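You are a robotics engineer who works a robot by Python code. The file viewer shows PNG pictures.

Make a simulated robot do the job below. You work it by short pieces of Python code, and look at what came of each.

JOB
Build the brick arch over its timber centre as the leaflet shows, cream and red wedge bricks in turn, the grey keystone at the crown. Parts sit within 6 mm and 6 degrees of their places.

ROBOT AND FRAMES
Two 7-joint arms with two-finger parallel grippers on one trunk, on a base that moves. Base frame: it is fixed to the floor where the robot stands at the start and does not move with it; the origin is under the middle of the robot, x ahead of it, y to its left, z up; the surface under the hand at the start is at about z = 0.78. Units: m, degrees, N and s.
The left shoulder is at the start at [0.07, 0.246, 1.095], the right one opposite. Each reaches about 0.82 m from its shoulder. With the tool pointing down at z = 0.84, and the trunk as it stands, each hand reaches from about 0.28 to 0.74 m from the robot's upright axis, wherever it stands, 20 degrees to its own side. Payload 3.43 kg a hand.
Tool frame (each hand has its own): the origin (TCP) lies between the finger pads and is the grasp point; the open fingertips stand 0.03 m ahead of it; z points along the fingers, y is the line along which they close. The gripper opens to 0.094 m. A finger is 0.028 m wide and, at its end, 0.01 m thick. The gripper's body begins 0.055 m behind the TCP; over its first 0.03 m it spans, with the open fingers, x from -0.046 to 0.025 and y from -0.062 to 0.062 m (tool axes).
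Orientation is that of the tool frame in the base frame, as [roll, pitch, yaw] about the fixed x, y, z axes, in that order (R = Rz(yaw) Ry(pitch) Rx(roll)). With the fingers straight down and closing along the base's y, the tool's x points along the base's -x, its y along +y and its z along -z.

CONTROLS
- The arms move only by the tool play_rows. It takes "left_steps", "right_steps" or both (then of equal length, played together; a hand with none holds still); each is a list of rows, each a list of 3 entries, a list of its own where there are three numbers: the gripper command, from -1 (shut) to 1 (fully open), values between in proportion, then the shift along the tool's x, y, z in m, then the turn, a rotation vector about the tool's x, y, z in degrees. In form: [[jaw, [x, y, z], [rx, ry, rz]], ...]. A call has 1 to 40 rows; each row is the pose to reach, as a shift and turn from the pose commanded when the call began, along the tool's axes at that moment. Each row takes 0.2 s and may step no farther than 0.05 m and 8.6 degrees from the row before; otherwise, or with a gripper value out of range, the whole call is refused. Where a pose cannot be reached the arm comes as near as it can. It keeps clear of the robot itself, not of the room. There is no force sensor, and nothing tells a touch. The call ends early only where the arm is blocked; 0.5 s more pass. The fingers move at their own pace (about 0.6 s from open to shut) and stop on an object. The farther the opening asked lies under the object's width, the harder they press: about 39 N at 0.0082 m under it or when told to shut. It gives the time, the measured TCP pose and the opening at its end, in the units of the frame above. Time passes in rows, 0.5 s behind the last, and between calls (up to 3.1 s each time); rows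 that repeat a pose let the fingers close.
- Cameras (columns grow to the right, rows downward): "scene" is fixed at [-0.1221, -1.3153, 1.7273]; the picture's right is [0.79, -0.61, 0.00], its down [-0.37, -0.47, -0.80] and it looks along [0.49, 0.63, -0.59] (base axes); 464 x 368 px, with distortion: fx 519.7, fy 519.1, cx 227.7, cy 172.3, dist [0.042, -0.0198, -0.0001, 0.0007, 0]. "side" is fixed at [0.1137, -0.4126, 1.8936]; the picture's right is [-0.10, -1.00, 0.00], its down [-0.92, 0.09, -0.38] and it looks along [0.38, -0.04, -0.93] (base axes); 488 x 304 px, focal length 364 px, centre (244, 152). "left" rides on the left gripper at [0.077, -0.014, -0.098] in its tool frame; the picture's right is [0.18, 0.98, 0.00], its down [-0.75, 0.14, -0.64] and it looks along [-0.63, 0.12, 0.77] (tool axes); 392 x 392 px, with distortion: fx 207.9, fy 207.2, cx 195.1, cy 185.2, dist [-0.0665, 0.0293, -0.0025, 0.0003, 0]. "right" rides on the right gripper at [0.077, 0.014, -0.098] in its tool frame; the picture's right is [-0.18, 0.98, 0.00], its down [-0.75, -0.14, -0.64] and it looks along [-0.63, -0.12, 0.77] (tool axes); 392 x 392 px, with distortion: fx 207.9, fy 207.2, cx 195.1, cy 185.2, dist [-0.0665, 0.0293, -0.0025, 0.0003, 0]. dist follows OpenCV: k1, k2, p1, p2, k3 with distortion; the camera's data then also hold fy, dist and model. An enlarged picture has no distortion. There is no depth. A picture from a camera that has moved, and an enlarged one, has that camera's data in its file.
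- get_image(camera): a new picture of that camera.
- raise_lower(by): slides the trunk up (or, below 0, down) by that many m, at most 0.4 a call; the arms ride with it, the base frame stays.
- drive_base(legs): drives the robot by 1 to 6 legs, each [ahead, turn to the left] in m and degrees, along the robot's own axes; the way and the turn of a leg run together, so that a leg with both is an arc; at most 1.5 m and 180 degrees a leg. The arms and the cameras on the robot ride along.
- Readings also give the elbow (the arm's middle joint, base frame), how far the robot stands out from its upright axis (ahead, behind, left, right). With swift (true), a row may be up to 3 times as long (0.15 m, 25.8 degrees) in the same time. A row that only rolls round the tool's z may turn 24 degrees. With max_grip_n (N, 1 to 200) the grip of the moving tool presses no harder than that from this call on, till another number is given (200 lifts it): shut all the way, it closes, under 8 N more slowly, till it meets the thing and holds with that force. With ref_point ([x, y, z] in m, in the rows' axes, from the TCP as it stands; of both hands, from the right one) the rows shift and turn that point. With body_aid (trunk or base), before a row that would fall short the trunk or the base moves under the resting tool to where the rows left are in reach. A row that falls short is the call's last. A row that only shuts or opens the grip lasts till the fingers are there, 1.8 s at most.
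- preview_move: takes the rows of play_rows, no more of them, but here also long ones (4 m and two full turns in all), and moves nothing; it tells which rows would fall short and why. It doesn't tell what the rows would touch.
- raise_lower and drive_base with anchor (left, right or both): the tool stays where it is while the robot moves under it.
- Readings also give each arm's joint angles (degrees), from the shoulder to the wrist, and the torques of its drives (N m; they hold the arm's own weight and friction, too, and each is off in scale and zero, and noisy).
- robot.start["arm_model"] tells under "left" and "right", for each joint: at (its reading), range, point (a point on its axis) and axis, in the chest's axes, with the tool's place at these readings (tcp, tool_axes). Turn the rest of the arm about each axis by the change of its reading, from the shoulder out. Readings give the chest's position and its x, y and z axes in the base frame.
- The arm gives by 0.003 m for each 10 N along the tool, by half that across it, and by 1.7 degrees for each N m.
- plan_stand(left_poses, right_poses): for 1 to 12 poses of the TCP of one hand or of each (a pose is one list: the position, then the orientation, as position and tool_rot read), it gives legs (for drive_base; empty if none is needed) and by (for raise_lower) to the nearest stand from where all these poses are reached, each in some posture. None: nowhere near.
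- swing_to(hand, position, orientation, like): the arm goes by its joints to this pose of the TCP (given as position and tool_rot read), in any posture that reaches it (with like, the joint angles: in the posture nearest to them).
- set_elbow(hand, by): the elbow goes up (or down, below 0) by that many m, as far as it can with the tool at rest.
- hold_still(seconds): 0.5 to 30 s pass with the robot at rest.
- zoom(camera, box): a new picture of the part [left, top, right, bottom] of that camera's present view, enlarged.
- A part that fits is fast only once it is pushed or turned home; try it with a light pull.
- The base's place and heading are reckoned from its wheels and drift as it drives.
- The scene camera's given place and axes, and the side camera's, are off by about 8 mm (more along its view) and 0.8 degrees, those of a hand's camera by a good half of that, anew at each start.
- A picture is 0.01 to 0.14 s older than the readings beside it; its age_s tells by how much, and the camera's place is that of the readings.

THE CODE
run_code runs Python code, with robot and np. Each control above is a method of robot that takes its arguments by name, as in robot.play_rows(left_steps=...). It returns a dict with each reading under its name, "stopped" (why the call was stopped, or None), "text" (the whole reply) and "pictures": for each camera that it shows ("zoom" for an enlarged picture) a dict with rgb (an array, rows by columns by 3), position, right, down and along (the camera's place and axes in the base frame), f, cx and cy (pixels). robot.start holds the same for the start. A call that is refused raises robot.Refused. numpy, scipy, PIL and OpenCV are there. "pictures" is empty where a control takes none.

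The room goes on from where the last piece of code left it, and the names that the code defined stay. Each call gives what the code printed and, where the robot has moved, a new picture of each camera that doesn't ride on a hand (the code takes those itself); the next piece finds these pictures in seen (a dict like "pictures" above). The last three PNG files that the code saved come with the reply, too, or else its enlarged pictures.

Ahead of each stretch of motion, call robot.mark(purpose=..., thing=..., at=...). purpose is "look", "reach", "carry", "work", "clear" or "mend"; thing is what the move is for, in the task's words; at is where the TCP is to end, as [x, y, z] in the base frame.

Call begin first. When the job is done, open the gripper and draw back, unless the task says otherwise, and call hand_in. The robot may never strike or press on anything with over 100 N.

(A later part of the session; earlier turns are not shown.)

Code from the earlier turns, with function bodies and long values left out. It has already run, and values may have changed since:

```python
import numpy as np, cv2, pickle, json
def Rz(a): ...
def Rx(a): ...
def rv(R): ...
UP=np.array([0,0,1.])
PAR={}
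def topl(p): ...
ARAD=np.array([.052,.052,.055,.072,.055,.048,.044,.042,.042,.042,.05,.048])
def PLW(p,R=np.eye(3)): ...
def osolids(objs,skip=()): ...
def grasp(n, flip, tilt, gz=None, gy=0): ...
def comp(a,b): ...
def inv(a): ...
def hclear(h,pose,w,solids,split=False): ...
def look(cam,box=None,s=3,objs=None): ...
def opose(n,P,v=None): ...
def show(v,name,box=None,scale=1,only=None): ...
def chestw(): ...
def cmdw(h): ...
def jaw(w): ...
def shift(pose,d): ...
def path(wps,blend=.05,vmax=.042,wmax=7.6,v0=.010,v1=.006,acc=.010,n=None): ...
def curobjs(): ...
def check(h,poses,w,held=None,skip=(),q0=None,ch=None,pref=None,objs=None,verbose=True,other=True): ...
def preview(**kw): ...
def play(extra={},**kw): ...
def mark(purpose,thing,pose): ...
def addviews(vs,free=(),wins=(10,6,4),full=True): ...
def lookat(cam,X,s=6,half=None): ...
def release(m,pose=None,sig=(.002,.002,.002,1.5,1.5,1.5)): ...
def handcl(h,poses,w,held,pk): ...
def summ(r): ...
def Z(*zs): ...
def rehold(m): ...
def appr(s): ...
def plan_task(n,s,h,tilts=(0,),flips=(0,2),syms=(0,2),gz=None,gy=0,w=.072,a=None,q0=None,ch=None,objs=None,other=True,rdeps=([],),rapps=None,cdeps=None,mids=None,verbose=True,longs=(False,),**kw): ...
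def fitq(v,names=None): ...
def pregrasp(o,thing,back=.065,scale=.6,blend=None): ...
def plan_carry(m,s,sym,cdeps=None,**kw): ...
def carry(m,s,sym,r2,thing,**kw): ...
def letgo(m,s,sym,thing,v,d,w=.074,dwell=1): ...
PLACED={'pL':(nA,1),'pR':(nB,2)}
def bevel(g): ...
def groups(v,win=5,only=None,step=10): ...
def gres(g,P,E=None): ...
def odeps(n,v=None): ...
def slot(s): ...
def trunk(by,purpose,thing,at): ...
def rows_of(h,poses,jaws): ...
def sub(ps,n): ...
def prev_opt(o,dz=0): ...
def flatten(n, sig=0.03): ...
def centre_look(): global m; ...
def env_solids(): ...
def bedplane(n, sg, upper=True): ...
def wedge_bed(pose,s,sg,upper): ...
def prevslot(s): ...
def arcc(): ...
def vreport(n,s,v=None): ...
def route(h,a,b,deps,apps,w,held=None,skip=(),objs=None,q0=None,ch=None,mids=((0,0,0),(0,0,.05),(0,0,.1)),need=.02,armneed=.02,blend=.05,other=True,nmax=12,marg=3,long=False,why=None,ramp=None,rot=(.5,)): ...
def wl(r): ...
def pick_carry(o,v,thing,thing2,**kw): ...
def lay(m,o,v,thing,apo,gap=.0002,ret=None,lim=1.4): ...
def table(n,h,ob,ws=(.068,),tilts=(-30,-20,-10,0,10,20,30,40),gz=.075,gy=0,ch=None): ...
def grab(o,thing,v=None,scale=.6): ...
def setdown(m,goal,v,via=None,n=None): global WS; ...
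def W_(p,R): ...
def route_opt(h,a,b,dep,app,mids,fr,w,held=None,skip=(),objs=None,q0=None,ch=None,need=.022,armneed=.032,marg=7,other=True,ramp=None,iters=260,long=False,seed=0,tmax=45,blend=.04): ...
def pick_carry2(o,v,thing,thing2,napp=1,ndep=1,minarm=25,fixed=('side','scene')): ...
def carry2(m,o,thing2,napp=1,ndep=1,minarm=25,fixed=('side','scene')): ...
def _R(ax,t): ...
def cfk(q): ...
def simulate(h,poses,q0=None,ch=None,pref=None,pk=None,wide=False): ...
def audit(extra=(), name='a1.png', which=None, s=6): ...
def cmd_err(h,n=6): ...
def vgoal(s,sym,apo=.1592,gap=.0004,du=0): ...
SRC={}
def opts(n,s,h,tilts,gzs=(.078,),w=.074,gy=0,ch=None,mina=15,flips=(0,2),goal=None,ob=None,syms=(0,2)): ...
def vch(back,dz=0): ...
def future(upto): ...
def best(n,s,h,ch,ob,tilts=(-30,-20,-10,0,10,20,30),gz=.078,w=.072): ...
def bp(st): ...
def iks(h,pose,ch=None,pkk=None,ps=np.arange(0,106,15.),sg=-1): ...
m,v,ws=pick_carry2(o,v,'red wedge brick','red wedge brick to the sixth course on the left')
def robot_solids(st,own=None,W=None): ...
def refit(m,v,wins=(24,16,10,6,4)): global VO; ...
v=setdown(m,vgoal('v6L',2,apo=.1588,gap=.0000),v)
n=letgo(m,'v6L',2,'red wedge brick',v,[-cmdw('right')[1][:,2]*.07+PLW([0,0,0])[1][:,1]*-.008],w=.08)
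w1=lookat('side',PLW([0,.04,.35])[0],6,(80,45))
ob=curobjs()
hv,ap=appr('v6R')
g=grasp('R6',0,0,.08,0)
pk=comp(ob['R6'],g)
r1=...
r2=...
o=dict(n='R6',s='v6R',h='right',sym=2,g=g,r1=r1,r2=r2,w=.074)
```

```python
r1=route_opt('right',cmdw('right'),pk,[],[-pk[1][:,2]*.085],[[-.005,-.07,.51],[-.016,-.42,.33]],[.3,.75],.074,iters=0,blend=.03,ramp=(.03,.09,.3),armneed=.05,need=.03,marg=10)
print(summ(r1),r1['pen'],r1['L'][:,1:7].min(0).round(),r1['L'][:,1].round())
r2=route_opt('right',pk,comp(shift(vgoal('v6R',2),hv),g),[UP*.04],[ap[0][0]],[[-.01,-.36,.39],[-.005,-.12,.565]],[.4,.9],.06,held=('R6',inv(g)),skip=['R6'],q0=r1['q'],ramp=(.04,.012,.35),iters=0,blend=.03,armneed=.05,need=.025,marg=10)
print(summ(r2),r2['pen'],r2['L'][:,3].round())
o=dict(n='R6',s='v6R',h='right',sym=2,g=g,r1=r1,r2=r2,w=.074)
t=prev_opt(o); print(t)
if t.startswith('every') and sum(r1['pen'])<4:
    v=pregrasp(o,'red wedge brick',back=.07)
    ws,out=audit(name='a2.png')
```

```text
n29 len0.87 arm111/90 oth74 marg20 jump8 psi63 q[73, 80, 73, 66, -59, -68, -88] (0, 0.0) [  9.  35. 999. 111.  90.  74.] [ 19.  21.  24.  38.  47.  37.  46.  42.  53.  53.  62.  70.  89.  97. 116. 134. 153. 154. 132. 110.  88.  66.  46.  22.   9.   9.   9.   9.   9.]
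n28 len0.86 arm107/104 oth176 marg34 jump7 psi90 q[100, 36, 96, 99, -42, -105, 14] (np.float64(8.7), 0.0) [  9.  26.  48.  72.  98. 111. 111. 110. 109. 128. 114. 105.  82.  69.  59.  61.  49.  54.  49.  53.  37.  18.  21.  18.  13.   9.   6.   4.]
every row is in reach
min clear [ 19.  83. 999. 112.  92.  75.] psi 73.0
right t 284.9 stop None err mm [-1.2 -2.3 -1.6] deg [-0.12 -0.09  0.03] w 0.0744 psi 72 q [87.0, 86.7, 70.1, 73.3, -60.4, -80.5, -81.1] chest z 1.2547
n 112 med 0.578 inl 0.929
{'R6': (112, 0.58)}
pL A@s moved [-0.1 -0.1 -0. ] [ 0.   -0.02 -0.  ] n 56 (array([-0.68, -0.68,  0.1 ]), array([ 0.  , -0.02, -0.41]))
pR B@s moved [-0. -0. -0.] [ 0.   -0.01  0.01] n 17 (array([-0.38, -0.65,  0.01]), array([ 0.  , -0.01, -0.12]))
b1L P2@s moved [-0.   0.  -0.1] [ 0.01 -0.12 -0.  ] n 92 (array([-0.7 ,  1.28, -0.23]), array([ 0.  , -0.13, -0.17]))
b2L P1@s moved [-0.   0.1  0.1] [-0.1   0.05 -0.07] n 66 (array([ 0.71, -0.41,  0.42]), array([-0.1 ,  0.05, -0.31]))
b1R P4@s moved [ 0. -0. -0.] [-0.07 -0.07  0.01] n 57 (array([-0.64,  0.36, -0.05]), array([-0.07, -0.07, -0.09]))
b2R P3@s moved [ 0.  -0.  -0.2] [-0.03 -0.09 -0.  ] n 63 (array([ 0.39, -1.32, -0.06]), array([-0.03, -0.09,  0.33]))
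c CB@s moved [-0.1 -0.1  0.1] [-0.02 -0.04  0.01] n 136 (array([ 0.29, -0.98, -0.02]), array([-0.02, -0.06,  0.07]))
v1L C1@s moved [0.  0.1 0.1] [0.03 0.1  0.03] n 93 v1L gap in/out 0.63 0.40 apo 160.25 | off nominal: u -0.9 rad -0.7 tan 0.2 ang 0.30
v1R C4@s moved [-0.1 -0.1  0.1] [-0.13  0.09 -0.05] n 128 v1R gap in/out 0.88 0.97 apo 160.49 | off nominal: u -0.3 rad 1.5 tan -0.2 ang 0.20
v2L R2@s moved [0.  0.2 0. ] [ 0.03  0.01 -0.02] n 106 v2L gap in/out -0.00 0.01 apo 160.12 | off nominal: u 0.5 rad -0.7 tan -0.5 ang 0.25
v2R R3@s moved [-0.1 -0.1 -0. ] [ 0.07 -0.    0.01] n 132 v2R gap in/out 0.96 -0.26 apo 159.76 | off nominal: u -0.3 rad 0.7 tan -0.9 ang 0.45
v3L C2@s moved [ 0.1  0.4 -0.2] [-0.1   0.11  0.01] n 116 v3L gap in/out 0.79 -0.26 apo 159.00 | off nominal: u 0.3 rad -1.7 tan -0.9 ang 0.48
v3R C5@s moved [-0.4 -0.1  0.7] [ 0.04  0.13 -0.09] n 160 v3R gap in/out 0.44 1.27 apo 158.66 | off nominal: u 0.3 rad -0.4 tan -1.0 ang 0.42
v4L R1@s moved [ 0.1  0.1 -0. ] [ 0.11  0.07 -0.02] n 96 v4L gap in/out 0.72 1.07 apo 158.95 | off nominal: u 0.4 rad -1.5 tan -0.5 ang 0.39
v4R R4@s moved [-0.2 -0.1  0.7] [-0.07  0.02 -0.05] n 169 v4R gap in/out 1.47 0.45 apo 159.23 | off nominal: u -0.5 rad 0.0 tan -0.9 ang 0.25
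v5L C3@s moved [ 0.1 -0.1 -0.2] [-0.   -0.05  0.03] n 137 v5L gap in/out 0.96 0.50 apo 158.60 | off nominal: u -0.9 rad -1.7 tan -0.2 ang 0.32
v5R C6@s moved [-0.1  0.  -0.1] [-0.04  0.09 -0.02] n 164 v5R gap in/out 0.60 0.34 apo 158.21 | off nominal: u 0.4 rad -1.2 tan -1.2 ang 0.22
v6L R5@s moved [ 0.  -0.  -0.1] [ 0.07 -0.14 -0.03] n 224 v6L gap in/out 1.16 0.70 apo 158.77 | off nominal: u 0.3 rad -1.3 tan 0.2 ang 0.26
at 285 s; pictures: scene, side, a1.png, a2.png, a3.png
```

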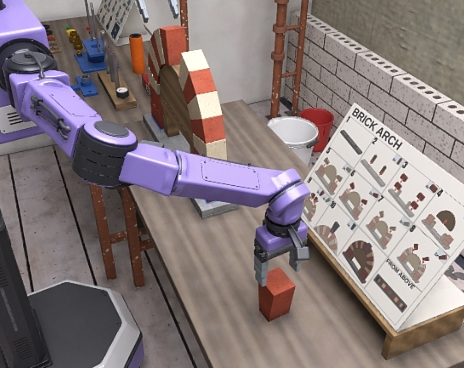

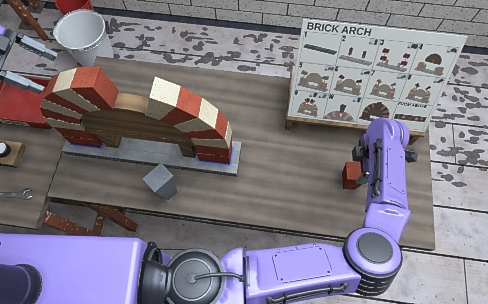

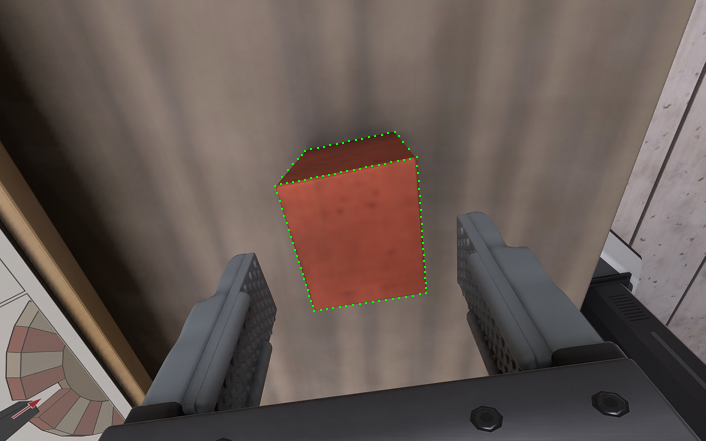

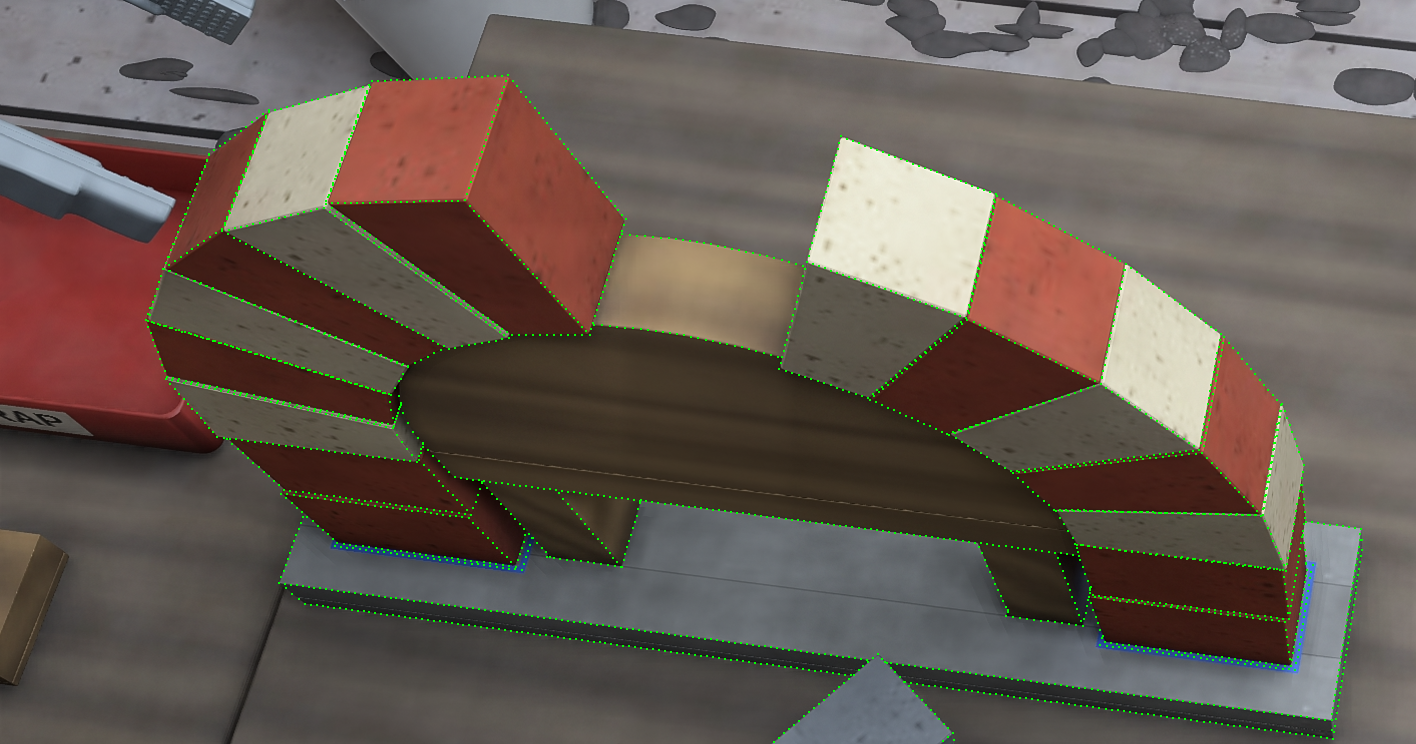

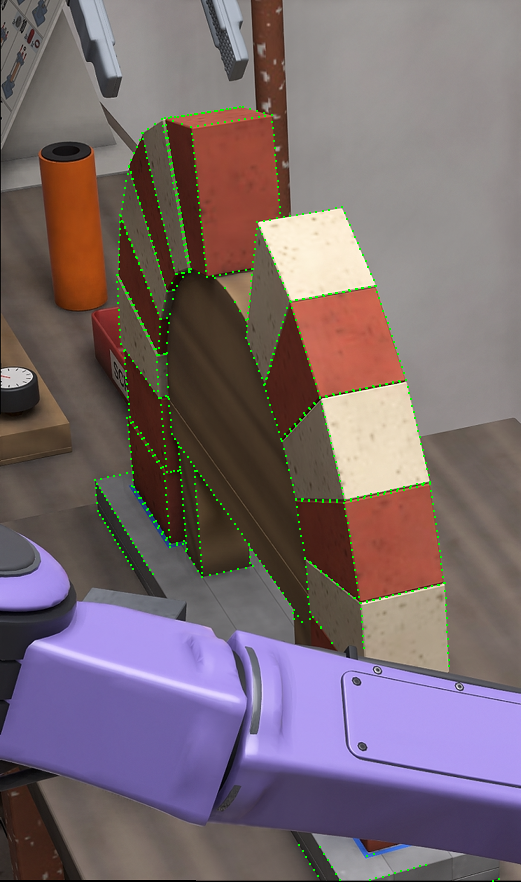

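```python
Rs=slot('v6R')[1]; rad=Rs[:,2]; tan=Rs[:,1]; bestc=None
for a_,b_ in((.07,.018),(.085,.022),(.06,.018)):
  for m2 in([-.005,-.11,.565],[-.005,-.09,.57],[-.005,-.08,.56],[-.005,-.1,.58]):
    r2=route_opt('right',pk,comp(shift(vgoal('v6R',2),hv),g),[UP*.04],[rad*a_+tan*b_],[[-.01,-.36,.39],m2],[.4,.9],.06,held=('R6',inv(g)),skip=['R6'],q0=r1['q'],ramp=(.04,.012,.35),iters=0,blend=.03,armneed=.05,need=.025,marg=10)
    k=(round(sum(r2['pen'])),r2['len'])
    if bestc is None or k<bestc[0]: bestc=(k,r2,a_,b_,m2)
r2=bestc[1]; print(bestc[0],bestc[2:],r2['L'][:,3].round()); o['r2']=r2
if bestc[0][0]<3: m,v,ws=pick_carry2(o,v,'red wedge brick','red wedge brick to the sixth course on the right')
```

```text
(0, np.float64(0.862824510138788)) (0.06, 0.018, [-0.005, -0.08, 0.56]) [  9.  25.  46.  69.  95. 112. 111. 110. 110. 127. 117. 107.  90.  79.  61.  56.  44.  41.  35.  41.  37.  30.  33.  29.  23.  16.  10.   6.   4.]
min clear [  9.  36. 999. 123. 123. 462.]
right t 287.4 stop None err mm [-2.2 -2.3 -1.3] deg [-0.06  0.31  0.23] w 0.0606 psi 60 q [79.6, 79.2, 64.1, 65.1, -56.8, -66.7, -89.2] chest z 1.2547
n 120 med 0.446 inl 0.65
R6@h in hand [-1.0536 -0.683  -0.2555] [ 0.2551  0.0888 -0.096 ] {'R6@h': (119, 0.5)}
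carry clear [ 14.  38.   4. 108. 104. 177.] marg 35.0 every row is in reach
right t 293.7 stop None err mm [ 1.6 -1.4 -0.3] deg [-0.21 -0.13 -0.09] w 0.0606 psi 84 q [105.8, 36.8, 88.8, 99.3, -40.3, -100.1, 10.2] chest z 1.2562
n 192 med 0.298 inl 0.786
hand only [ 1.99 -0.51  7.28] [ 0.03 -0.17 -0.04] | all [ 2.28 -0.66  7.38] [-0.01 -0.34 -0.07] | in hand [-0.0014 -0.001   0.0798  0.4117 -0.0178 -0.1328]
v6R gap in/out 3.96 3.99 apo 167.04 | off nominal: u 2.0 rad 7.3 tan 1.1 ang 0.35 [{'R6@hx': (76, 2.76)}, {'R6@hx': (16, 0.37)}, {}]
at 294 s; pictures: scene, side, a2.png, a1.png, a3.png
```

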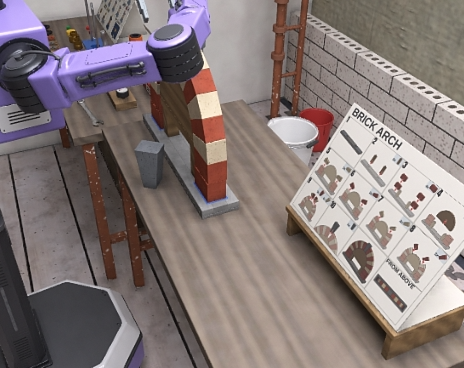

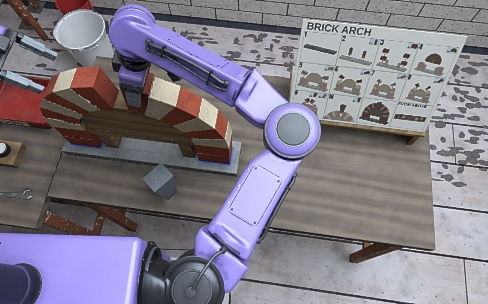

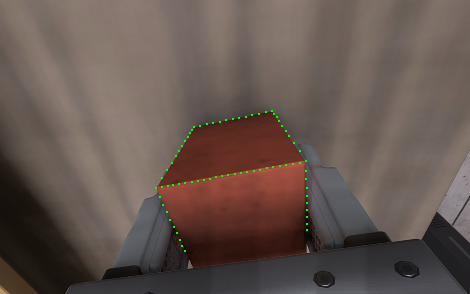

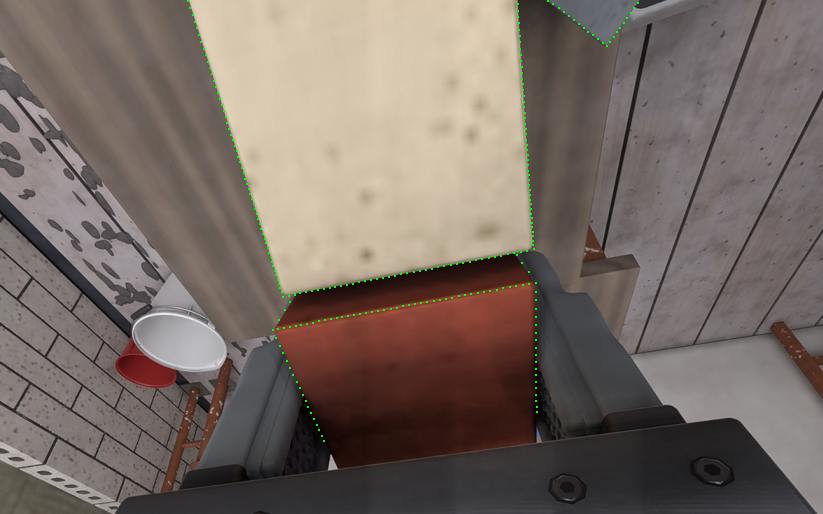

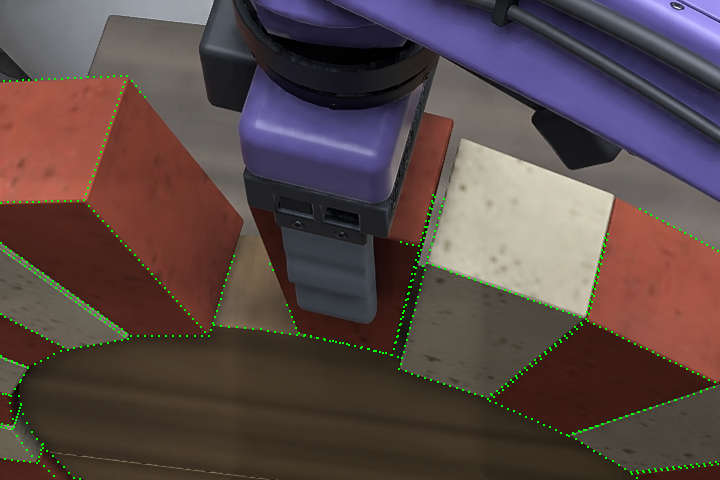

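```python
ws=refit(m,v,wins=(6,4)); print(vreport(m,'v6R',v))
v=setdown(m,vgoal('v6R',2,apo=.1585,gap=-.0004),v); print(vreport(m,'v6R',v),[fitq(x,[m,'C6@s']) for x in [v]+WS]); show(WS[0],'a1.png'); show(v,'a3.png',scale=.6)
```

```text
v6R gap in/out 3.96 3.99 apo 167.01 | off nominal: u 2.0 rad 7.3 tan 1.1 ang 0.35
right t 295.0 stop None err mm [ 1.1 -0.9 -0. ] deg [-0.25 -0.08  0.04] w 0.0606 psi 84 q [105.1, 37.3, 88.3, 100.2, -41.1, -99.1, 9.7] chest z 1.2556
v6R gap in/out 0.50 0.56 apo 158.86 | off nominal: u -0.5 rad -0.9 tan -1.3 ang 0.11 [{'R6@hx': (68, 2.59), 'C6@s': (104, 0.23)}, {'R6@hx': (16, 0.26), 'C6@s': (59, 0.26)}, {'C6@s': (16, 0.27)}, {'R6@hx': (10, 0.33)}]
at 295 s; pictures: scene, side, a1.png, a3.png
```

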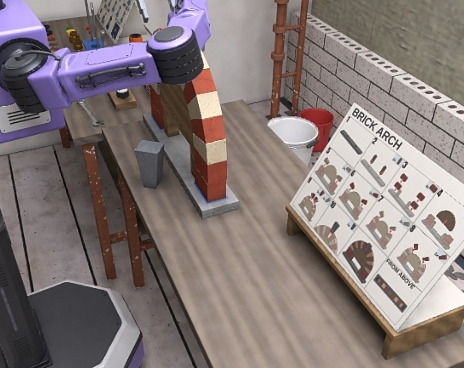

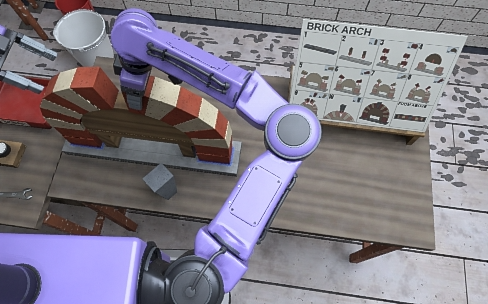

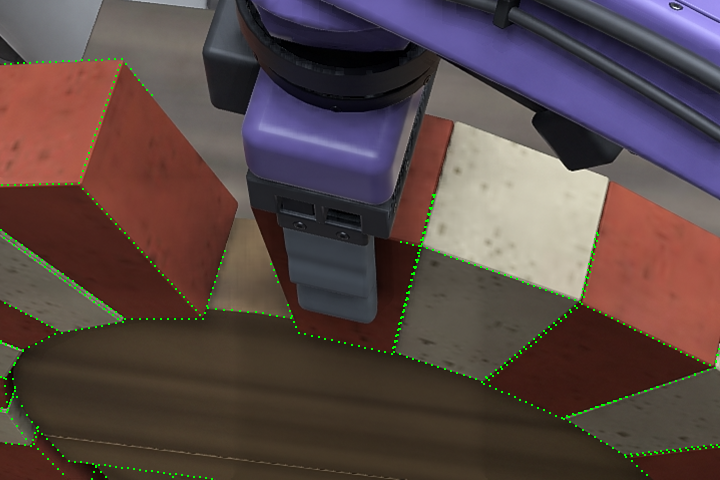

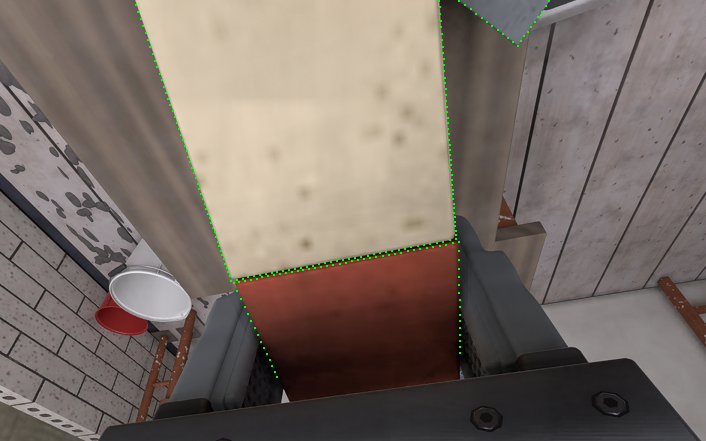

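```python
c=cmdw('right'); ax=-c[1][:,2]; crown=PLW([0,0,.38])[0]; cam={'scene':np.array([-0.1221,-1.3153,1.7273]),'side':np.array([0.1137,-0.4126,1.8936])}
def occl(S,r,cn,X):
    d=X-cam[cn]; L=np.linalg.norm(d); d/=L; t=(S-cam[cn])@d; return (np.linalg.norm(S-cam[cn]-t[:,None]*d,axis=1)-r)[t<L].min()
for tgt in([0,-.22,.48],[0,-.33,.42],[0,-.40,.36],[0,-.45,.3],[0,-.45,.4]):
    e=(PLW(tgt)[0],c[1]); ps=path([c,shift(c,ax*.08),(PLW([0,-.2,.5])[0],c[1]),e] if tgt[1]<-.3 else [c,shift(c,ax*.08),e],blend=[.03,.15] if tgt[1]<-.3 else .03,v0=.008,v1=.01)
    sim=simulate('right',ps); L=check('right',ps,.08,verbose=False); s=sim[-1]
    print(tgt,len(ps),L[3:,1:7].min(0).round(),L[:,8].min().round(),[round(occl(s['S'],ARAD,cn,X)*1e3) for cn in cam for X in(crown,PLW([0,-.2,.2])[0],PLW([0,-.21,.05])[0])],s['q'].round())
show(look('scene'),'a1.png',scale=.3)
```

```text
[0, -0.22, 0.48] 10 [ 26.  97. 999. 152. 151. 216.] 43.0 [-52, 72, 140, 139, 96, 110] [ 116.   58.   90.  101.  -22. -120.    5.]
[0, -0.33, 0.42] 13 [ 29.  98. 999. 154. 154. 218.] 40.0 [-10, 50, 104, 224, 137, 145] [ 109.   75.   89.  104.  -28. -121.  -10.]
[0, -0.4, 0.36] 15 [ 31.  97. 999. 156. 155. 219.] 39.0 [30, 32, 88, 292, 172, 162] [ 103.   84.   88.  102.  -35. -115.  -25.]
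[0, -0.45, 0.3] 17 [ 29.  98. 999. 154. 154. 218.] 38.0 [75, 0, 70, 313, 203, 168] [  97.   87.   85.   98.  -42. -106.  -40.]
[0, -0.45, 0.4] 16 [ 29.  99. 999. 153. 153. 217.] 37.0 [24, 33, 90, 309, 199, 163] [ 108.   84.   88.   95.  -28. -127.  -25.]
at 295 s; pictures: a1.png
```

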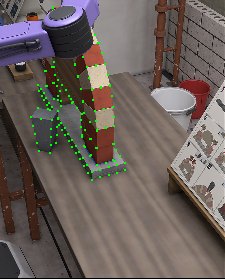

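```python
e=(PLW([0,-.42,.34])[0],c[1]); ps=path([c,shift(c,ax*.08),(PLW([0,-.21,.49])[0],c[1]),e],blend=[.03,.15],v0=.008,v1=.008)
pose=opose(m,PAR,v); L=check('right',ps,.08,verbose=False); print(L[:,1].round(),L[:,1:7].min(0).round())
t_=preview(right=([c]+ps,jaw(.08))); print(t_)
if t_.startswith('every'):
    mark('clear','red wedge brick',e); play(right=([c]+ps,jaw(.08)))
    n=release(m,pose); PLACED['v6R']=(n,2)
    X=PLW([0,0,.35])[0]; wa=[lookat('side',X,6,(85,45)),lookat('scene',X,6,(45,50))]
    addviews(wa,free=['o_'+n],full=False,wins=(8,5,4)); print(vreport(n,'v6R'),[fitq(x,[n]) for x in wa]); show(wa[0],'a1.png'); show(wa[1],'a2.png')
```

```text
[ 11.  13.  16.  28.  48.  64.  70.  85.  85. 100. 110. 111. 119. 125. 132. 137.] [ 11.  35. 999. 105. 101. 180.]
every row is in reach
right t 299.9 stop None err mm [-0.7 -1.4 -0.1] deg [-0.25 -0.08  0.04] w 0.0802 psi 93 q [104.8, 85.6, 82.6, 101.1, -37.6, -112.7, -30.3] chest z 1.2533
n 1348 med 0.38 inl 0.864
v6R gap in/out 0.40 -0.15 apo 158.65 | off nominal: u -0.9 rad -1.1 tan -1.7 ang 0.48 [{'R6@s': (92, 0.26)}, {'R6@s': (81, 0.37)}]
at 300 s; pictures: scene, side, a1.png, a2.png
```

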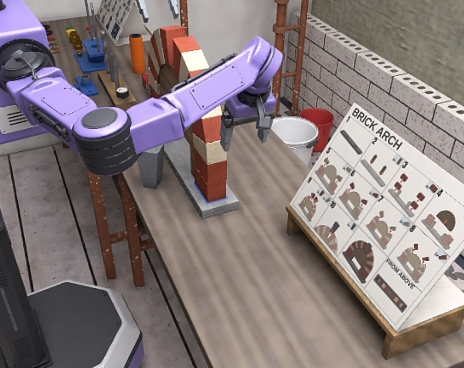

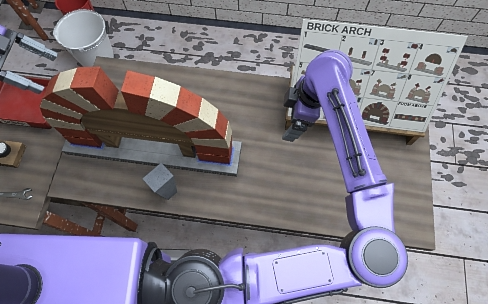

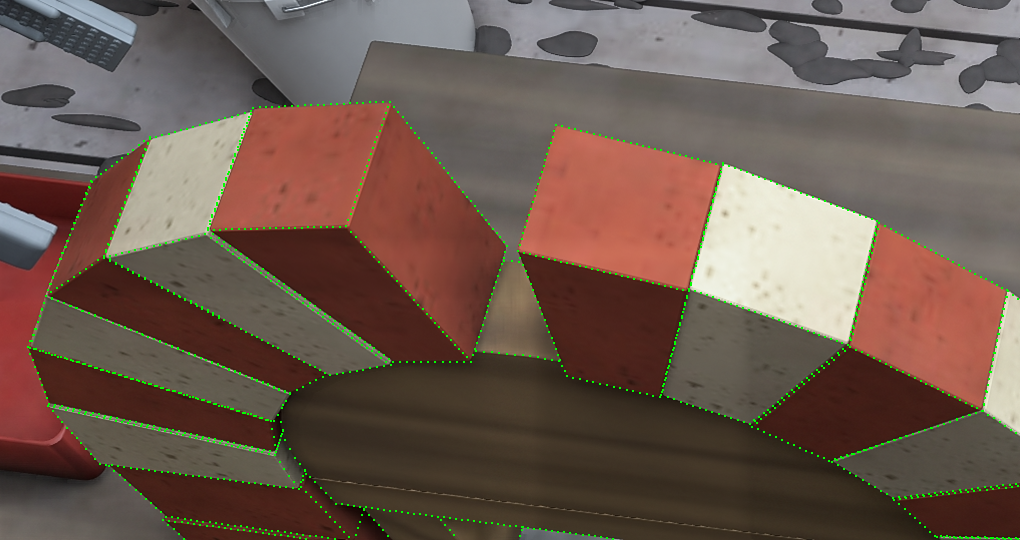

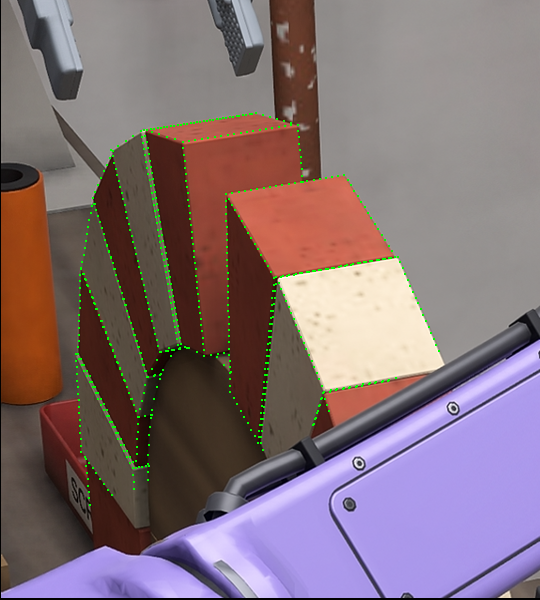

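```python
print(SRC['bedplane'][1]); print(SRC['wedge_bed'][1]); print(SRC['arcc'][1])
src='''
def kgaps(pose):
    p,R=pose; out=[]; sh=PAR['s_key']; pR=opose('PL',PAR)[1]
    for s,sg in(('v6L',1),('v6R',-1)):
        q,nn=bedplane(PLACED[s][0],sg); e=np.sign(R[:,1]@pR[:,1])*sg
        for z in(0,.0994):
            y=(sh[0]+(sh[1]-sh[0])*z/sh[3])/2; out.append((p+R[:,2]*z+R[:,1]*e*y-q)@nn*1e3)
    return np.array(out)
def kgoal(sym,apo=.1587,du=0):
    pp,pR=opose('PL',PAR); c=arcc(); c=c+pR[:,0]*(du-(c-pp)@pR[:,0]); p=c+pR[:,2]*apo; R=pR.copy()
    for i in range(3):
        g=kgaps((p,R)); p=p+pR[:,1]*(g[0]-g[2])/2000; g=kgaps((p,R)); R=pR@Rx(-np.degrees((g[1]-g[3])/2000/.0994))@pR.T@R
    return p,R@Rz(90*sym)
def kreport(n,v=None):
    P=opose(n,PAR,v); pp,pR=opose('PL',PAR); mid=topl(P[0]+P[1][:,2]*.065); r=min((rv(P[1]@(pR@Rz(a)).T) for a in(0,180)),key=np.linalg.norm)
    return 'gaps L in/out, R in/out %s apo %.2f mid u %.1f v %.1f ang %s'%(kgaps(P).round(2),(P[0]-arcc())@pR[:,2]*1e3,mid[0]*1e3,mid[1]*1e3,(pR.T@r).round(2))
'''
open('lib21.py','w').write(src); exec(src)
G_=kgoal(0); print(kgaps(G_).round(2),topl(G_[0]).round(4),rv(G_[1]@opose('PL',PAR)[1].T).round(2),topl(slot('k')[0]).round(4))
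opts('K','k','left',(-30,-20,-10,0,10),gzs=(.105,),w=.074,flips=(0,),goal=kgoal)
show(look('scene'),'a1.png',scale=.3)
```

```text
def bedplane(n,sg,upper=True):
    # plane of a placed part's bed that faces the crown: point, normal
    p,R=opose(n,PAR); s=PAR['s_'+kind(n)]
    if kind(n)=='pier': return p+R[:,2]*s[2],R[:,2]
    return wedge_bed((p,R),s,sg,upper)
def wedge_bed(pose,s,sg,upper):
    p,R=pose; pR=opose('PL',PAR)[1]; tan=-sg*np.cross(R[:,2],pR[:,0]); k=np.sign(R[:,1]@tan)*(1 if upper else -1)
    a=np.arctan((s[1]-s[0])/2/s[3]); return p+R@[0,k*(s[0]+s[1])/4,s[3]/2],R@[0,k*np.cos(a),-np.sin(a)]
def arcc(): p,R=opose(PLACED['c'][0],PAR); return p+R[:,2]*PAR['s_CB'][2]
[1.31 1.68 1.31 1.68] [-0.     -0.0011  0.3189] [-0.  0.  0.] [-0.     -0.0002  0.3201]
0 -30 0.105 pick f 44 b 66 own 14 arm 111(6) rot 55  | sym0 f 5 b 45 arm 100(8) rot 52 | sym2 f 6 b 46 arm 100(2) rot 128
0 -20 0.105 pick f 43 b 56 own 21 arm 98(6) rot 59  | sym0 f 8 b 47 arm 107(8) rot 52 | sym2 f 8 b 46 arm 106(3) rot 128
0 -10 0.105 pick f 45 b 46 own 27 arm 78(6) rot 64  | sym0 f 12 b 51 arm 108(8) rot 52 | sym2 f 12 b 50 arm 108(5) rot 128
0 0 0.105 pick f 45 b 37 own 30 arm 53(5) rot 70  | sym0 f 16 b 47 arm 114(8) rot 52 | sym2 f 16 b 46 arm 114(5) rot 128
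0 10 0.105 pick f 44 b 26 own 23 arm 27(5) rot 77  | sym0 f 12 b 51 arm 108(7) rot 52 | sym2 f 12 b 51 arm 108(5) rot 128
at 300 s; pictures: a1.png
```

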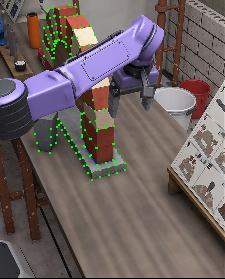

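```python
ob=curobjs(); g=grasp('K',0,-13,.103,0); pk=comp(ob['K'],g); hvK=UP*.025
r1=route_opt('left',cmdw('left'),pk,[],[-pk[1][:,2]*.085],[[-.08,.17,.43],[-.14,.02,.29]],[.2,.7],.074,iters=400,blend=.03,ramp=(.03,.09,.3),tmax=25,armneed=.045,need=.028,marg=9)
print(summ(r1),r1['pen'],r1['x'].round(3)); _=check('left',r1['poses'],.074,verbose=2)
r2=route_opt('left',pk,comp(shift(kgoal(0),hvK),g),[UP*.04],[UP*.075],[[-.13,-.05,.33],[-.07,-.01,.56]],[.3,.85],.06,held=('K',inv(g)),skip=['K'],q0=r1['q'],ramp=(.04,.012,.12),iters=450,blend=.03,tmax=35,armneed=.045,need=.028,marg=9)
print(summ(r2),r2['pen'],r2['x'].round(3))
_=check('left',r2['poses'],.06,held=('K',inv(g)),skip=['K'],q0=r1['q'],verbose=2)
for p in r2['poses'][::2]: print(topl(p[0]).round(3),end=' ')
o=dict(n='K',s='k',h='left',sym=0,g=g,r1=r1,r2=r2,w=.074,goal=kgoal(0),hv=hvK)
print(prev_opt(o))
show(look('scene'),'a1.png',scale=.3)
```

```text
n19 len0.51 arm56/54 oth238 marg10 jump12 psi73 q[89, 6, 60, 105, -96, -64, 82] (0, 0.0) [[-0.107  0.181  0.448  0.349 -0.025  0.046 -0.055]
 [-0.127  0.095  0.347  0.547  0.024 -0.005 -0.038]]
left   i fing body held  arm armW othr  psi marg jump   q
        0   25   88  999  154  154  453   91   47    3  101   60   90   97  -17  -87  -35
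        2   35   92  999  168  161  456   91   37    7  105   66   89  107  -19  -87  -24
        4   31   74  999  145  145  418   90   20   11  110   72   86  124  -30  -84   -3
        6   44   32  999   97   97  370   85   12   10  109   65   81  132  -50  -74   14
        8   53   40  999   85   85  325   79   10   12  108   51   75  134  -69  -68   38
       10   64   48  999   94   94  288   74   15   12  105   34   69  129  -81  -67   62
       12   39   55  999   71   69  245   71   24    8  101   17   66  120  -85  -69   80
       13   14   57  999   62   62  238   71   28    5   98   12   65  116  -87  -69   84
       14    9   58  999   59   59  244   72   31    3   95   10   63  113  -90  -68   84
       15    9   53  999   57   56  251   73   31    3   93    8   62  110  -92  -66   83
       16    9   38  999   56   55  257   73   30    2   91    7   61  108  -94  -66   83
       18    9   23  999   56   54  264   73   29    1   89    6   60  105  -96  -64   82
n20 len0.54 arm55/54 oth234 marg25 jump9 psi85 q[108, 20, 93, 83, -33, -109, 5] (0, 0.0) [[-0.134 -0.069  0.264  0.305 -0.062 -0.019  0.037]
 [-0.09  -0.028  0.509  0.875  0.118 -0.08   0.038]]
left   i fing body held  arm armW othr  psi marg jump   q
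        0   50   49    9   55   54  259   73   30    1   90    7   61  106  -95  -65   82
        2   69   50   41   57   57  245   72   32    3   95    9   64  111  -90  -67   81
        4   67   45   61   68   67  235   72   26    5  102   15   69  118  -83  -68   74
        5   60   42   59   80   70  235   71   25    7  105   17   73  119  -77  -71   67
        6   55   36   56   83   70  235   71   25    8  109   19   76  119  -68  -75   61
        7   49   30   52   75   75  234   70   27    9  112   20   80  117  -59  -80   54
        8   42   24   47   71   71  237   70   30    9  115   20   83  114  -51  -86   48
       10   25   64   33  120  119  255   68   40    7  121   19   87  104  -35 -101   38
       12   46  107   12  162  139  302   71   40    7  123   17   90   91  -24 -114   25
       14   55  115   12  159  127  363   81   40    7  116   17   94   78  -23 -117   10
       16   25   89    8  144  102  366   84   42    3  111   19   94   80  -28 -113    6
       18   14   66    5  129   89  366   85   43    1  108   20   94   83  -32 -110    5
       19   14   62    4  126   86  367   85   43    1  108   20   93   83  -33 -109    5
[-0.129 -0.073  0.112] [-0.129 -0.073  0.153] [-0.132 -0.07   0.222] [-0.126 -0.062  0.296] [-0.115 -0.051  0.369] [-0.099 -0.038  0.441] [-0.066 -0.022  0.505] [-0.01  -0.004  0.516] [-0.    -0.001  0.477] [-0.    -0.001  0.452] every row is in reach
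at 300 s; pictures: scene, side, a1.png
```

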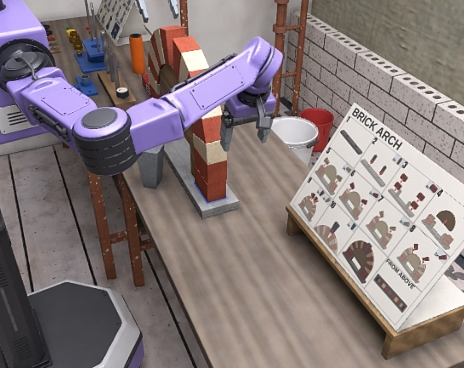

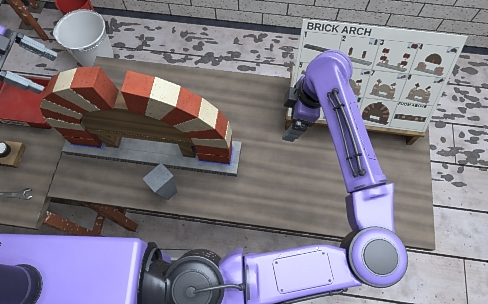

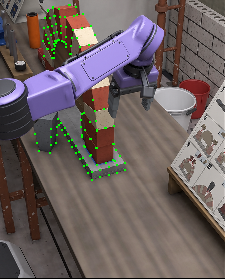

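```python
hvK=UP*.035; bestc=None
for m1 in([-.134,-.065,.28],[-.14,-.06,.3]):
  for m2 in([-.10,-.02,.56],[-.09,-.015,.57],[-.08,-.012,.58],[-.105,-.02,.54]):
    r2=route_opt('left',pk,comp(shift(kgoal(0),hvK),g),[UP*.04],[UP*.10],[m1,m2],[.3,.95],.06,held=('K',inv(g)),skip=['K'],q0=r1['q'],ramp=(.04,.012,.12),iters=0,blend=.035,armneed=.045,need=.028,marg=9)
    L=r2['L']; P=np.array([topl(p[0]) for p in r2['poses']]); fast=(P[:,0]<-.004)&(P[:,2]>.2)
    k=(-min(22,round(L[fast,3].min())),-min(26,round(L[:,2].min())),r2['len'])
    if bestc is None or k<bestc[0]: bestc=(k,r2,m1,m2)
r2=bestc[1]; print(bestc[0],bestc[2:],summ(r2)); _=check('left',r2['poses'],.06,held=('K',inv(g)),skip=['K'],q0=r1['q'],verbose=2)
o.update(r2=r2,hv=hvK); t=prev_opt(o); print(t)
if t.startswith('every'):
    v=pregrasp(o,'grey keystone',back=.07)
    w1=look('side'); show(w1,'a2.png',scale=.8)
```

```text
(-22, -26, np.float64(0.6163030614487514)) ([-0.14, -0.06, 0.3], [-0.1, -0.02, 0.56]) n22 len0.62 arm55/54 oth231 marg26 jump9 psi86 q[108, 20, 95, 82, -32, -111, 6]
left   i fing body held  arm armW othr  psi marg jump   q
        0   50   49    9   55   54  259   73   30    1   90    7   61  106  -94  -65   82
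        2   70   49   43   56   56  244   72   32    3   95    9   64  110  -89  -68   81
        4   69   44   62   66   64  231   71   28    6  102   14   69  116  -78  -71   72
        6   64   42   63   83   70  232   71   26    7  109   19   77  118  -64  -77   61
        8   56   33   59   74   74  235   72   28    7  113   23   84  116  -49  -85   48
       10   43   63   53  117  117  251   74   35    7  117   24   91  109  -36  -96   37
       12   52  117   39  163  141  290   76   46    6  120   23   95   98  -23 -108   26
       14   95  146   30  175  146  350   80   41    9  121   18   96   80  -15 -120   16
       16   69  125   15  154  127  369   83   39    4  116   16   95   73  -21 -121    9
       18   29   99    9  147  104  366   85   41    3  111   18   95   79  -27 -115    7
       20   15   75    6  133   91  366   86   43    1  108   20   95   82  -31 -112    6
       21   15   70    6  130   88  366   86   43    1  108   20   95   82  -32 -111    6
every row is in reach
min clear [ 10.  32. 999.  61.  61. 235.] psi 71.0
left t 303.5 stop None err mm [ 0.5 -0.4 -0.3] deg [0.37 0.17 0.02] w 0.0738 psi 72 q [97.3, 10.8, 64.3, 114.7, -87.2, -69.6, 84.2] chest z 1.2577
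n 300 med 0.497 inl 0.79
{'P3@s': (18, 1.03), 'P4@s': (29, 1.63), 'K': (133, 0.62), 'A@s': (7, 0.49), 'B@s': (39, 0.15), 'PL': (59, 0.13), 'CB@s': (16, 0.3)}
at 304 s; pictures: scene, side, a1.png, a2.png
```

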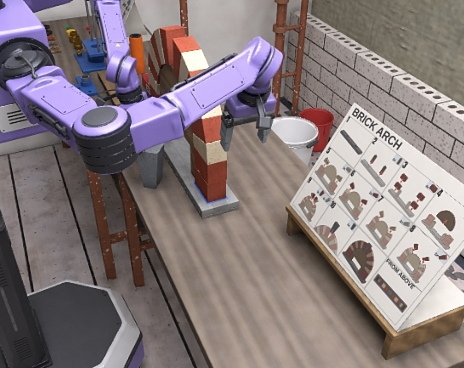

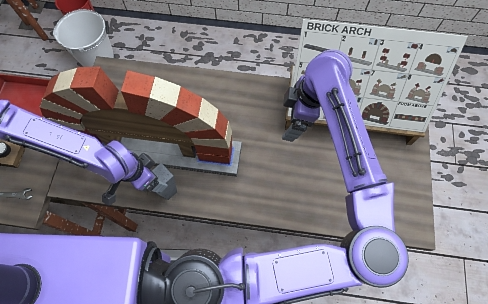

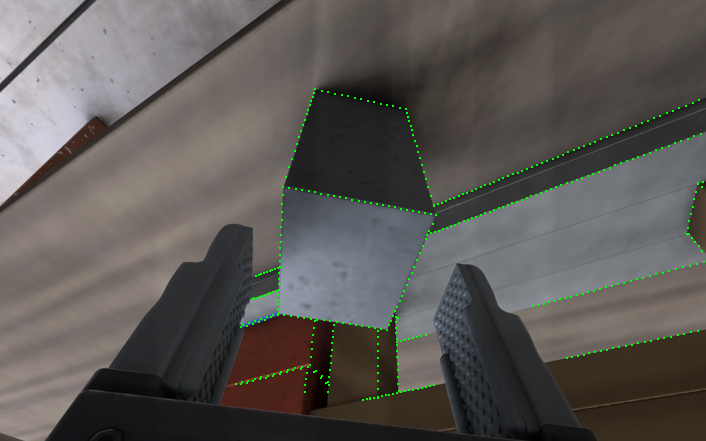

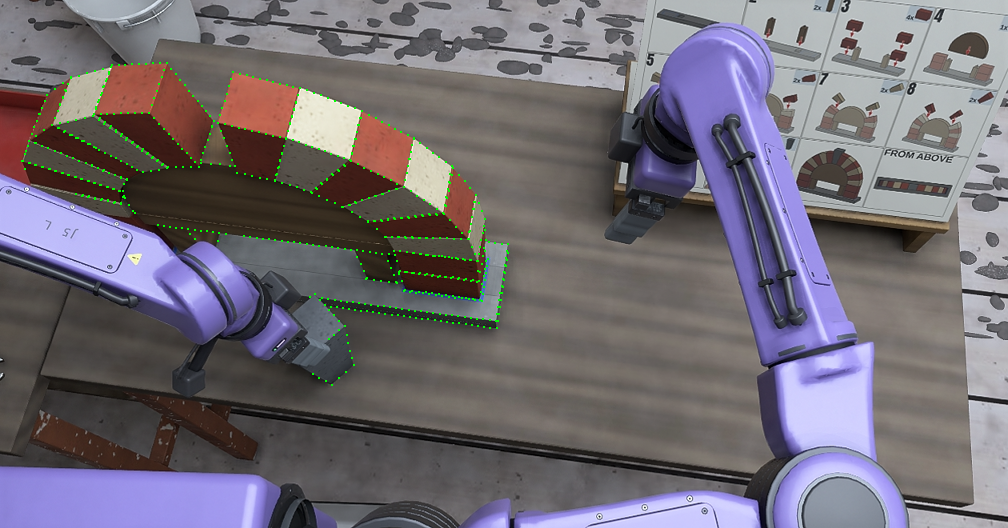

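```python
o['v1']=.004
m,v,ws=pick_carry2(o,v,'grey keystone','grey keystone to the crown')
if v is not None: print(kreport(m,v),[fitq(x,[m]) for x in [v]+ws])
```

```text
min clear [  8.  23. 999.  56.  53. 241.]
left t 306.1 stop None err mm [-1.   1.5 -1.1] deg [ 0.41 -0.05 -0.04] w 0.06 psi 73 q [88.8, 6.1, 59.4, 104.9, -95.8, -64.2, 82.2] chest z 1.2579
n 166 med 0.324 inl 0.928
K@h in hand [-0.9852 -0.1154 -0.822 ] [ 0.2121 -0.25    0.103 ] {'K@h': (145, 0.27), 'PL': (23, 0.4)}
carry clear [ 15.  33.   6.  55.  54. 232.] marg 25.0 every row is in reach
left t 311.8 stop None err mm [ 0.4 -2.6  0.9] deg [ 0.16  0.04 -0.07] w 0.06 psi 87 q [106.8, 19.4, 95.9, 82.6, -32.3, -112.7, 7.4] chest z 1.2549
n 177 med 0.179 inl 0.966
hand only [ 0.83 -1.63 34.77] [0.12 0.1  0.01] | all [ 0.8  -1.18 34.84] [0.29 0.08 0.05] | in hand [ 0.0224 -0.0001  0.0995  0.173  -0.1625  0.0108]
gaps L in/out, R in/out [6.08 6.96 5.52 5.39] apo 194.79 mid u 0.9 v -1.7 ang [0.29 0.08 0.05] [{'K@hx': (97, 0.4)}, {'K@hx': (78, 0.64)}, {'K@hx': (86, 0.32)}]
at 312 s; pictures: scene, side, a2.png, a1.png, a3.png
```

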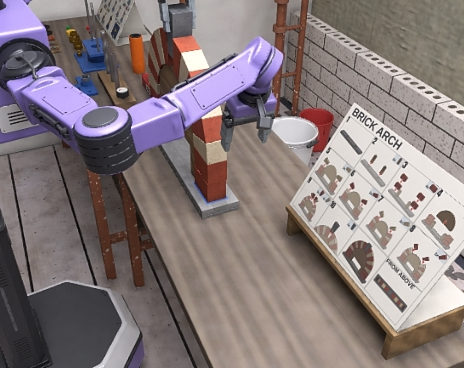

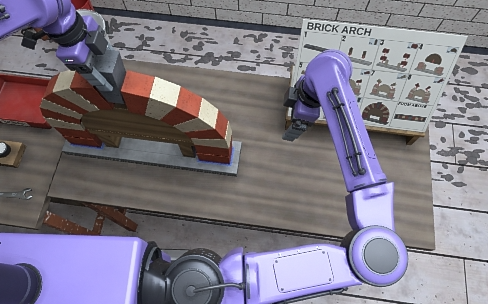

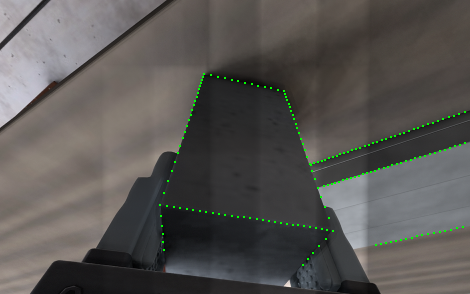

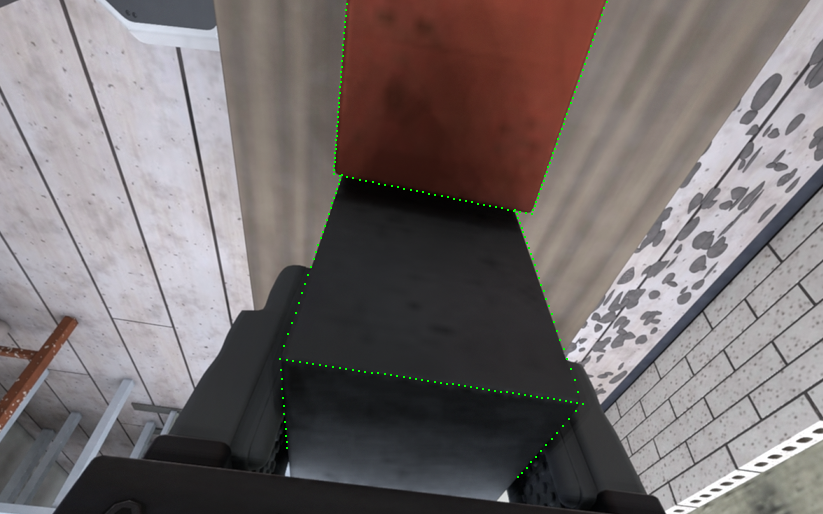

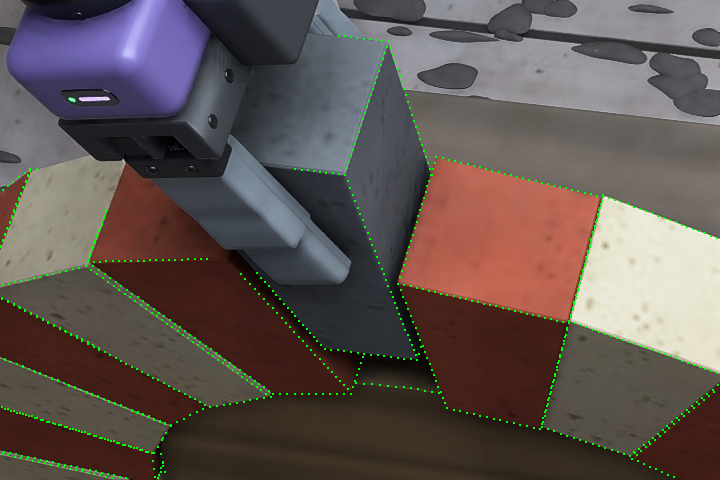

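```python
v=setdown(m,kgoal(0,apo=.1657),v); print(kreport(m,v),[fitq(x,[m]) for x in [v]+WS]); show(WS[0],'a1.png'); show(v,'a3.png',scale=.6)
```

```text
left t 313.7 stop None err mm [ 1.1 -0.1 -0.3] deg [ 0.1   0.25 -0.04] w 0.06 psi 87 q [103.9, 21.2, 94.9, 85.9, -36.5, -108.5, 5.7] chest z 1.2549
gaps L in/out, R in/out [0.94 0.98 3.31 4.02] apo 165.26 mid u 0.1 v 0.3 ang [-0.19  0.12  0.01] [{'K@hx': (72, 0.41)}, {'K@hx': (63, 0.51)}, {'K@hx': (72, 0.42)}]
at 314 s; pictures: scene, side, a1.png, a3.png
```

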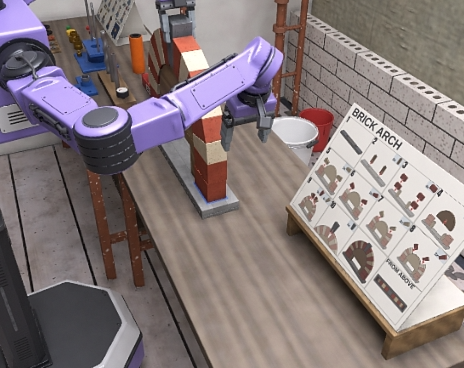

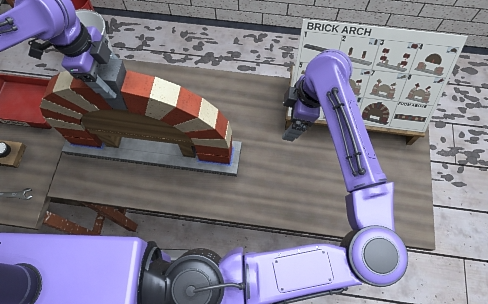

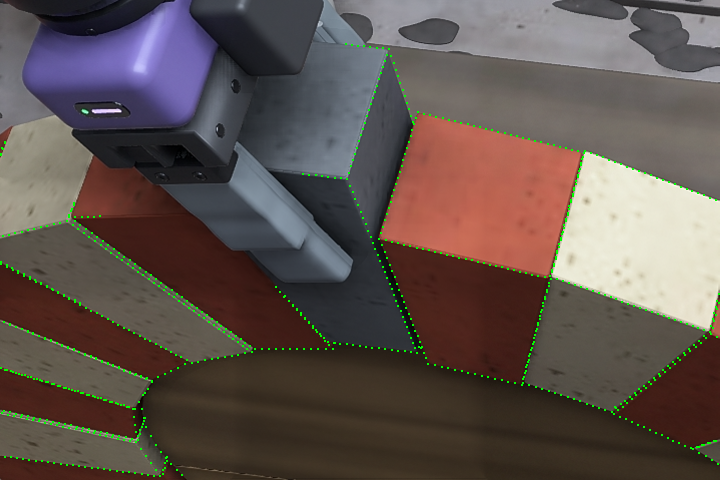

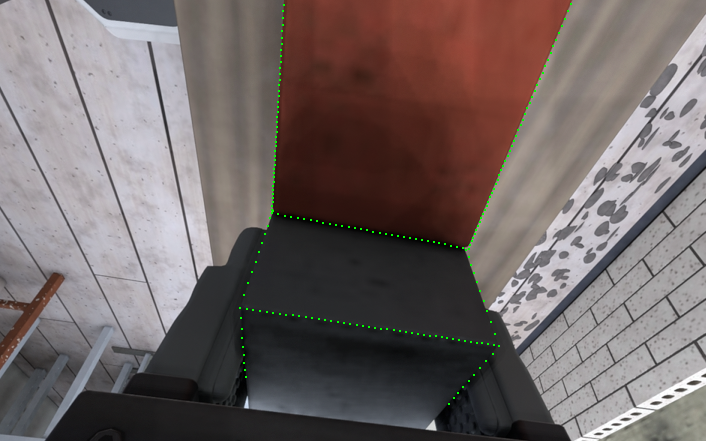

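```python
v=setdown(m,kgoal(0,apo=.1586),v); print(kreport(m,v),[fitq(x,[m,'R5@s','R6@s']) for x in [v]+WS]); show(WS[0],'a1.png'); show(WS[1],'a3.png')
```

```text
left t 314.5 stop None err mm [1.7 0.7 0.3] deg [-0.01  0.19 -0.09] w 0.06 psi 87 q [103.4, 21.2, 94.5, 86.3, -37.5, -107.6, 5.4] chest z 1.255
gaps L in/out, R in/out [0.84 1.25 1.76 2.1 ] apo 158.68 mid u 0.5 v -0.6 ang [ 0.02 -0.02 -0.02] [{'R5@s': (98, 0.29), 'K@hx': (69, 0.46)}, {'R5@s': (40, 0.37), 'R6@s': (92, 0.27), 'K@hx': (60, 0.52)}, {'R5@s': (30, 0.09), 'R6@s': (81, 0.36), 'K@hx': (57, 0.44)}]
at 315 s; pictures: scene, side, a1.png, a3.png
```

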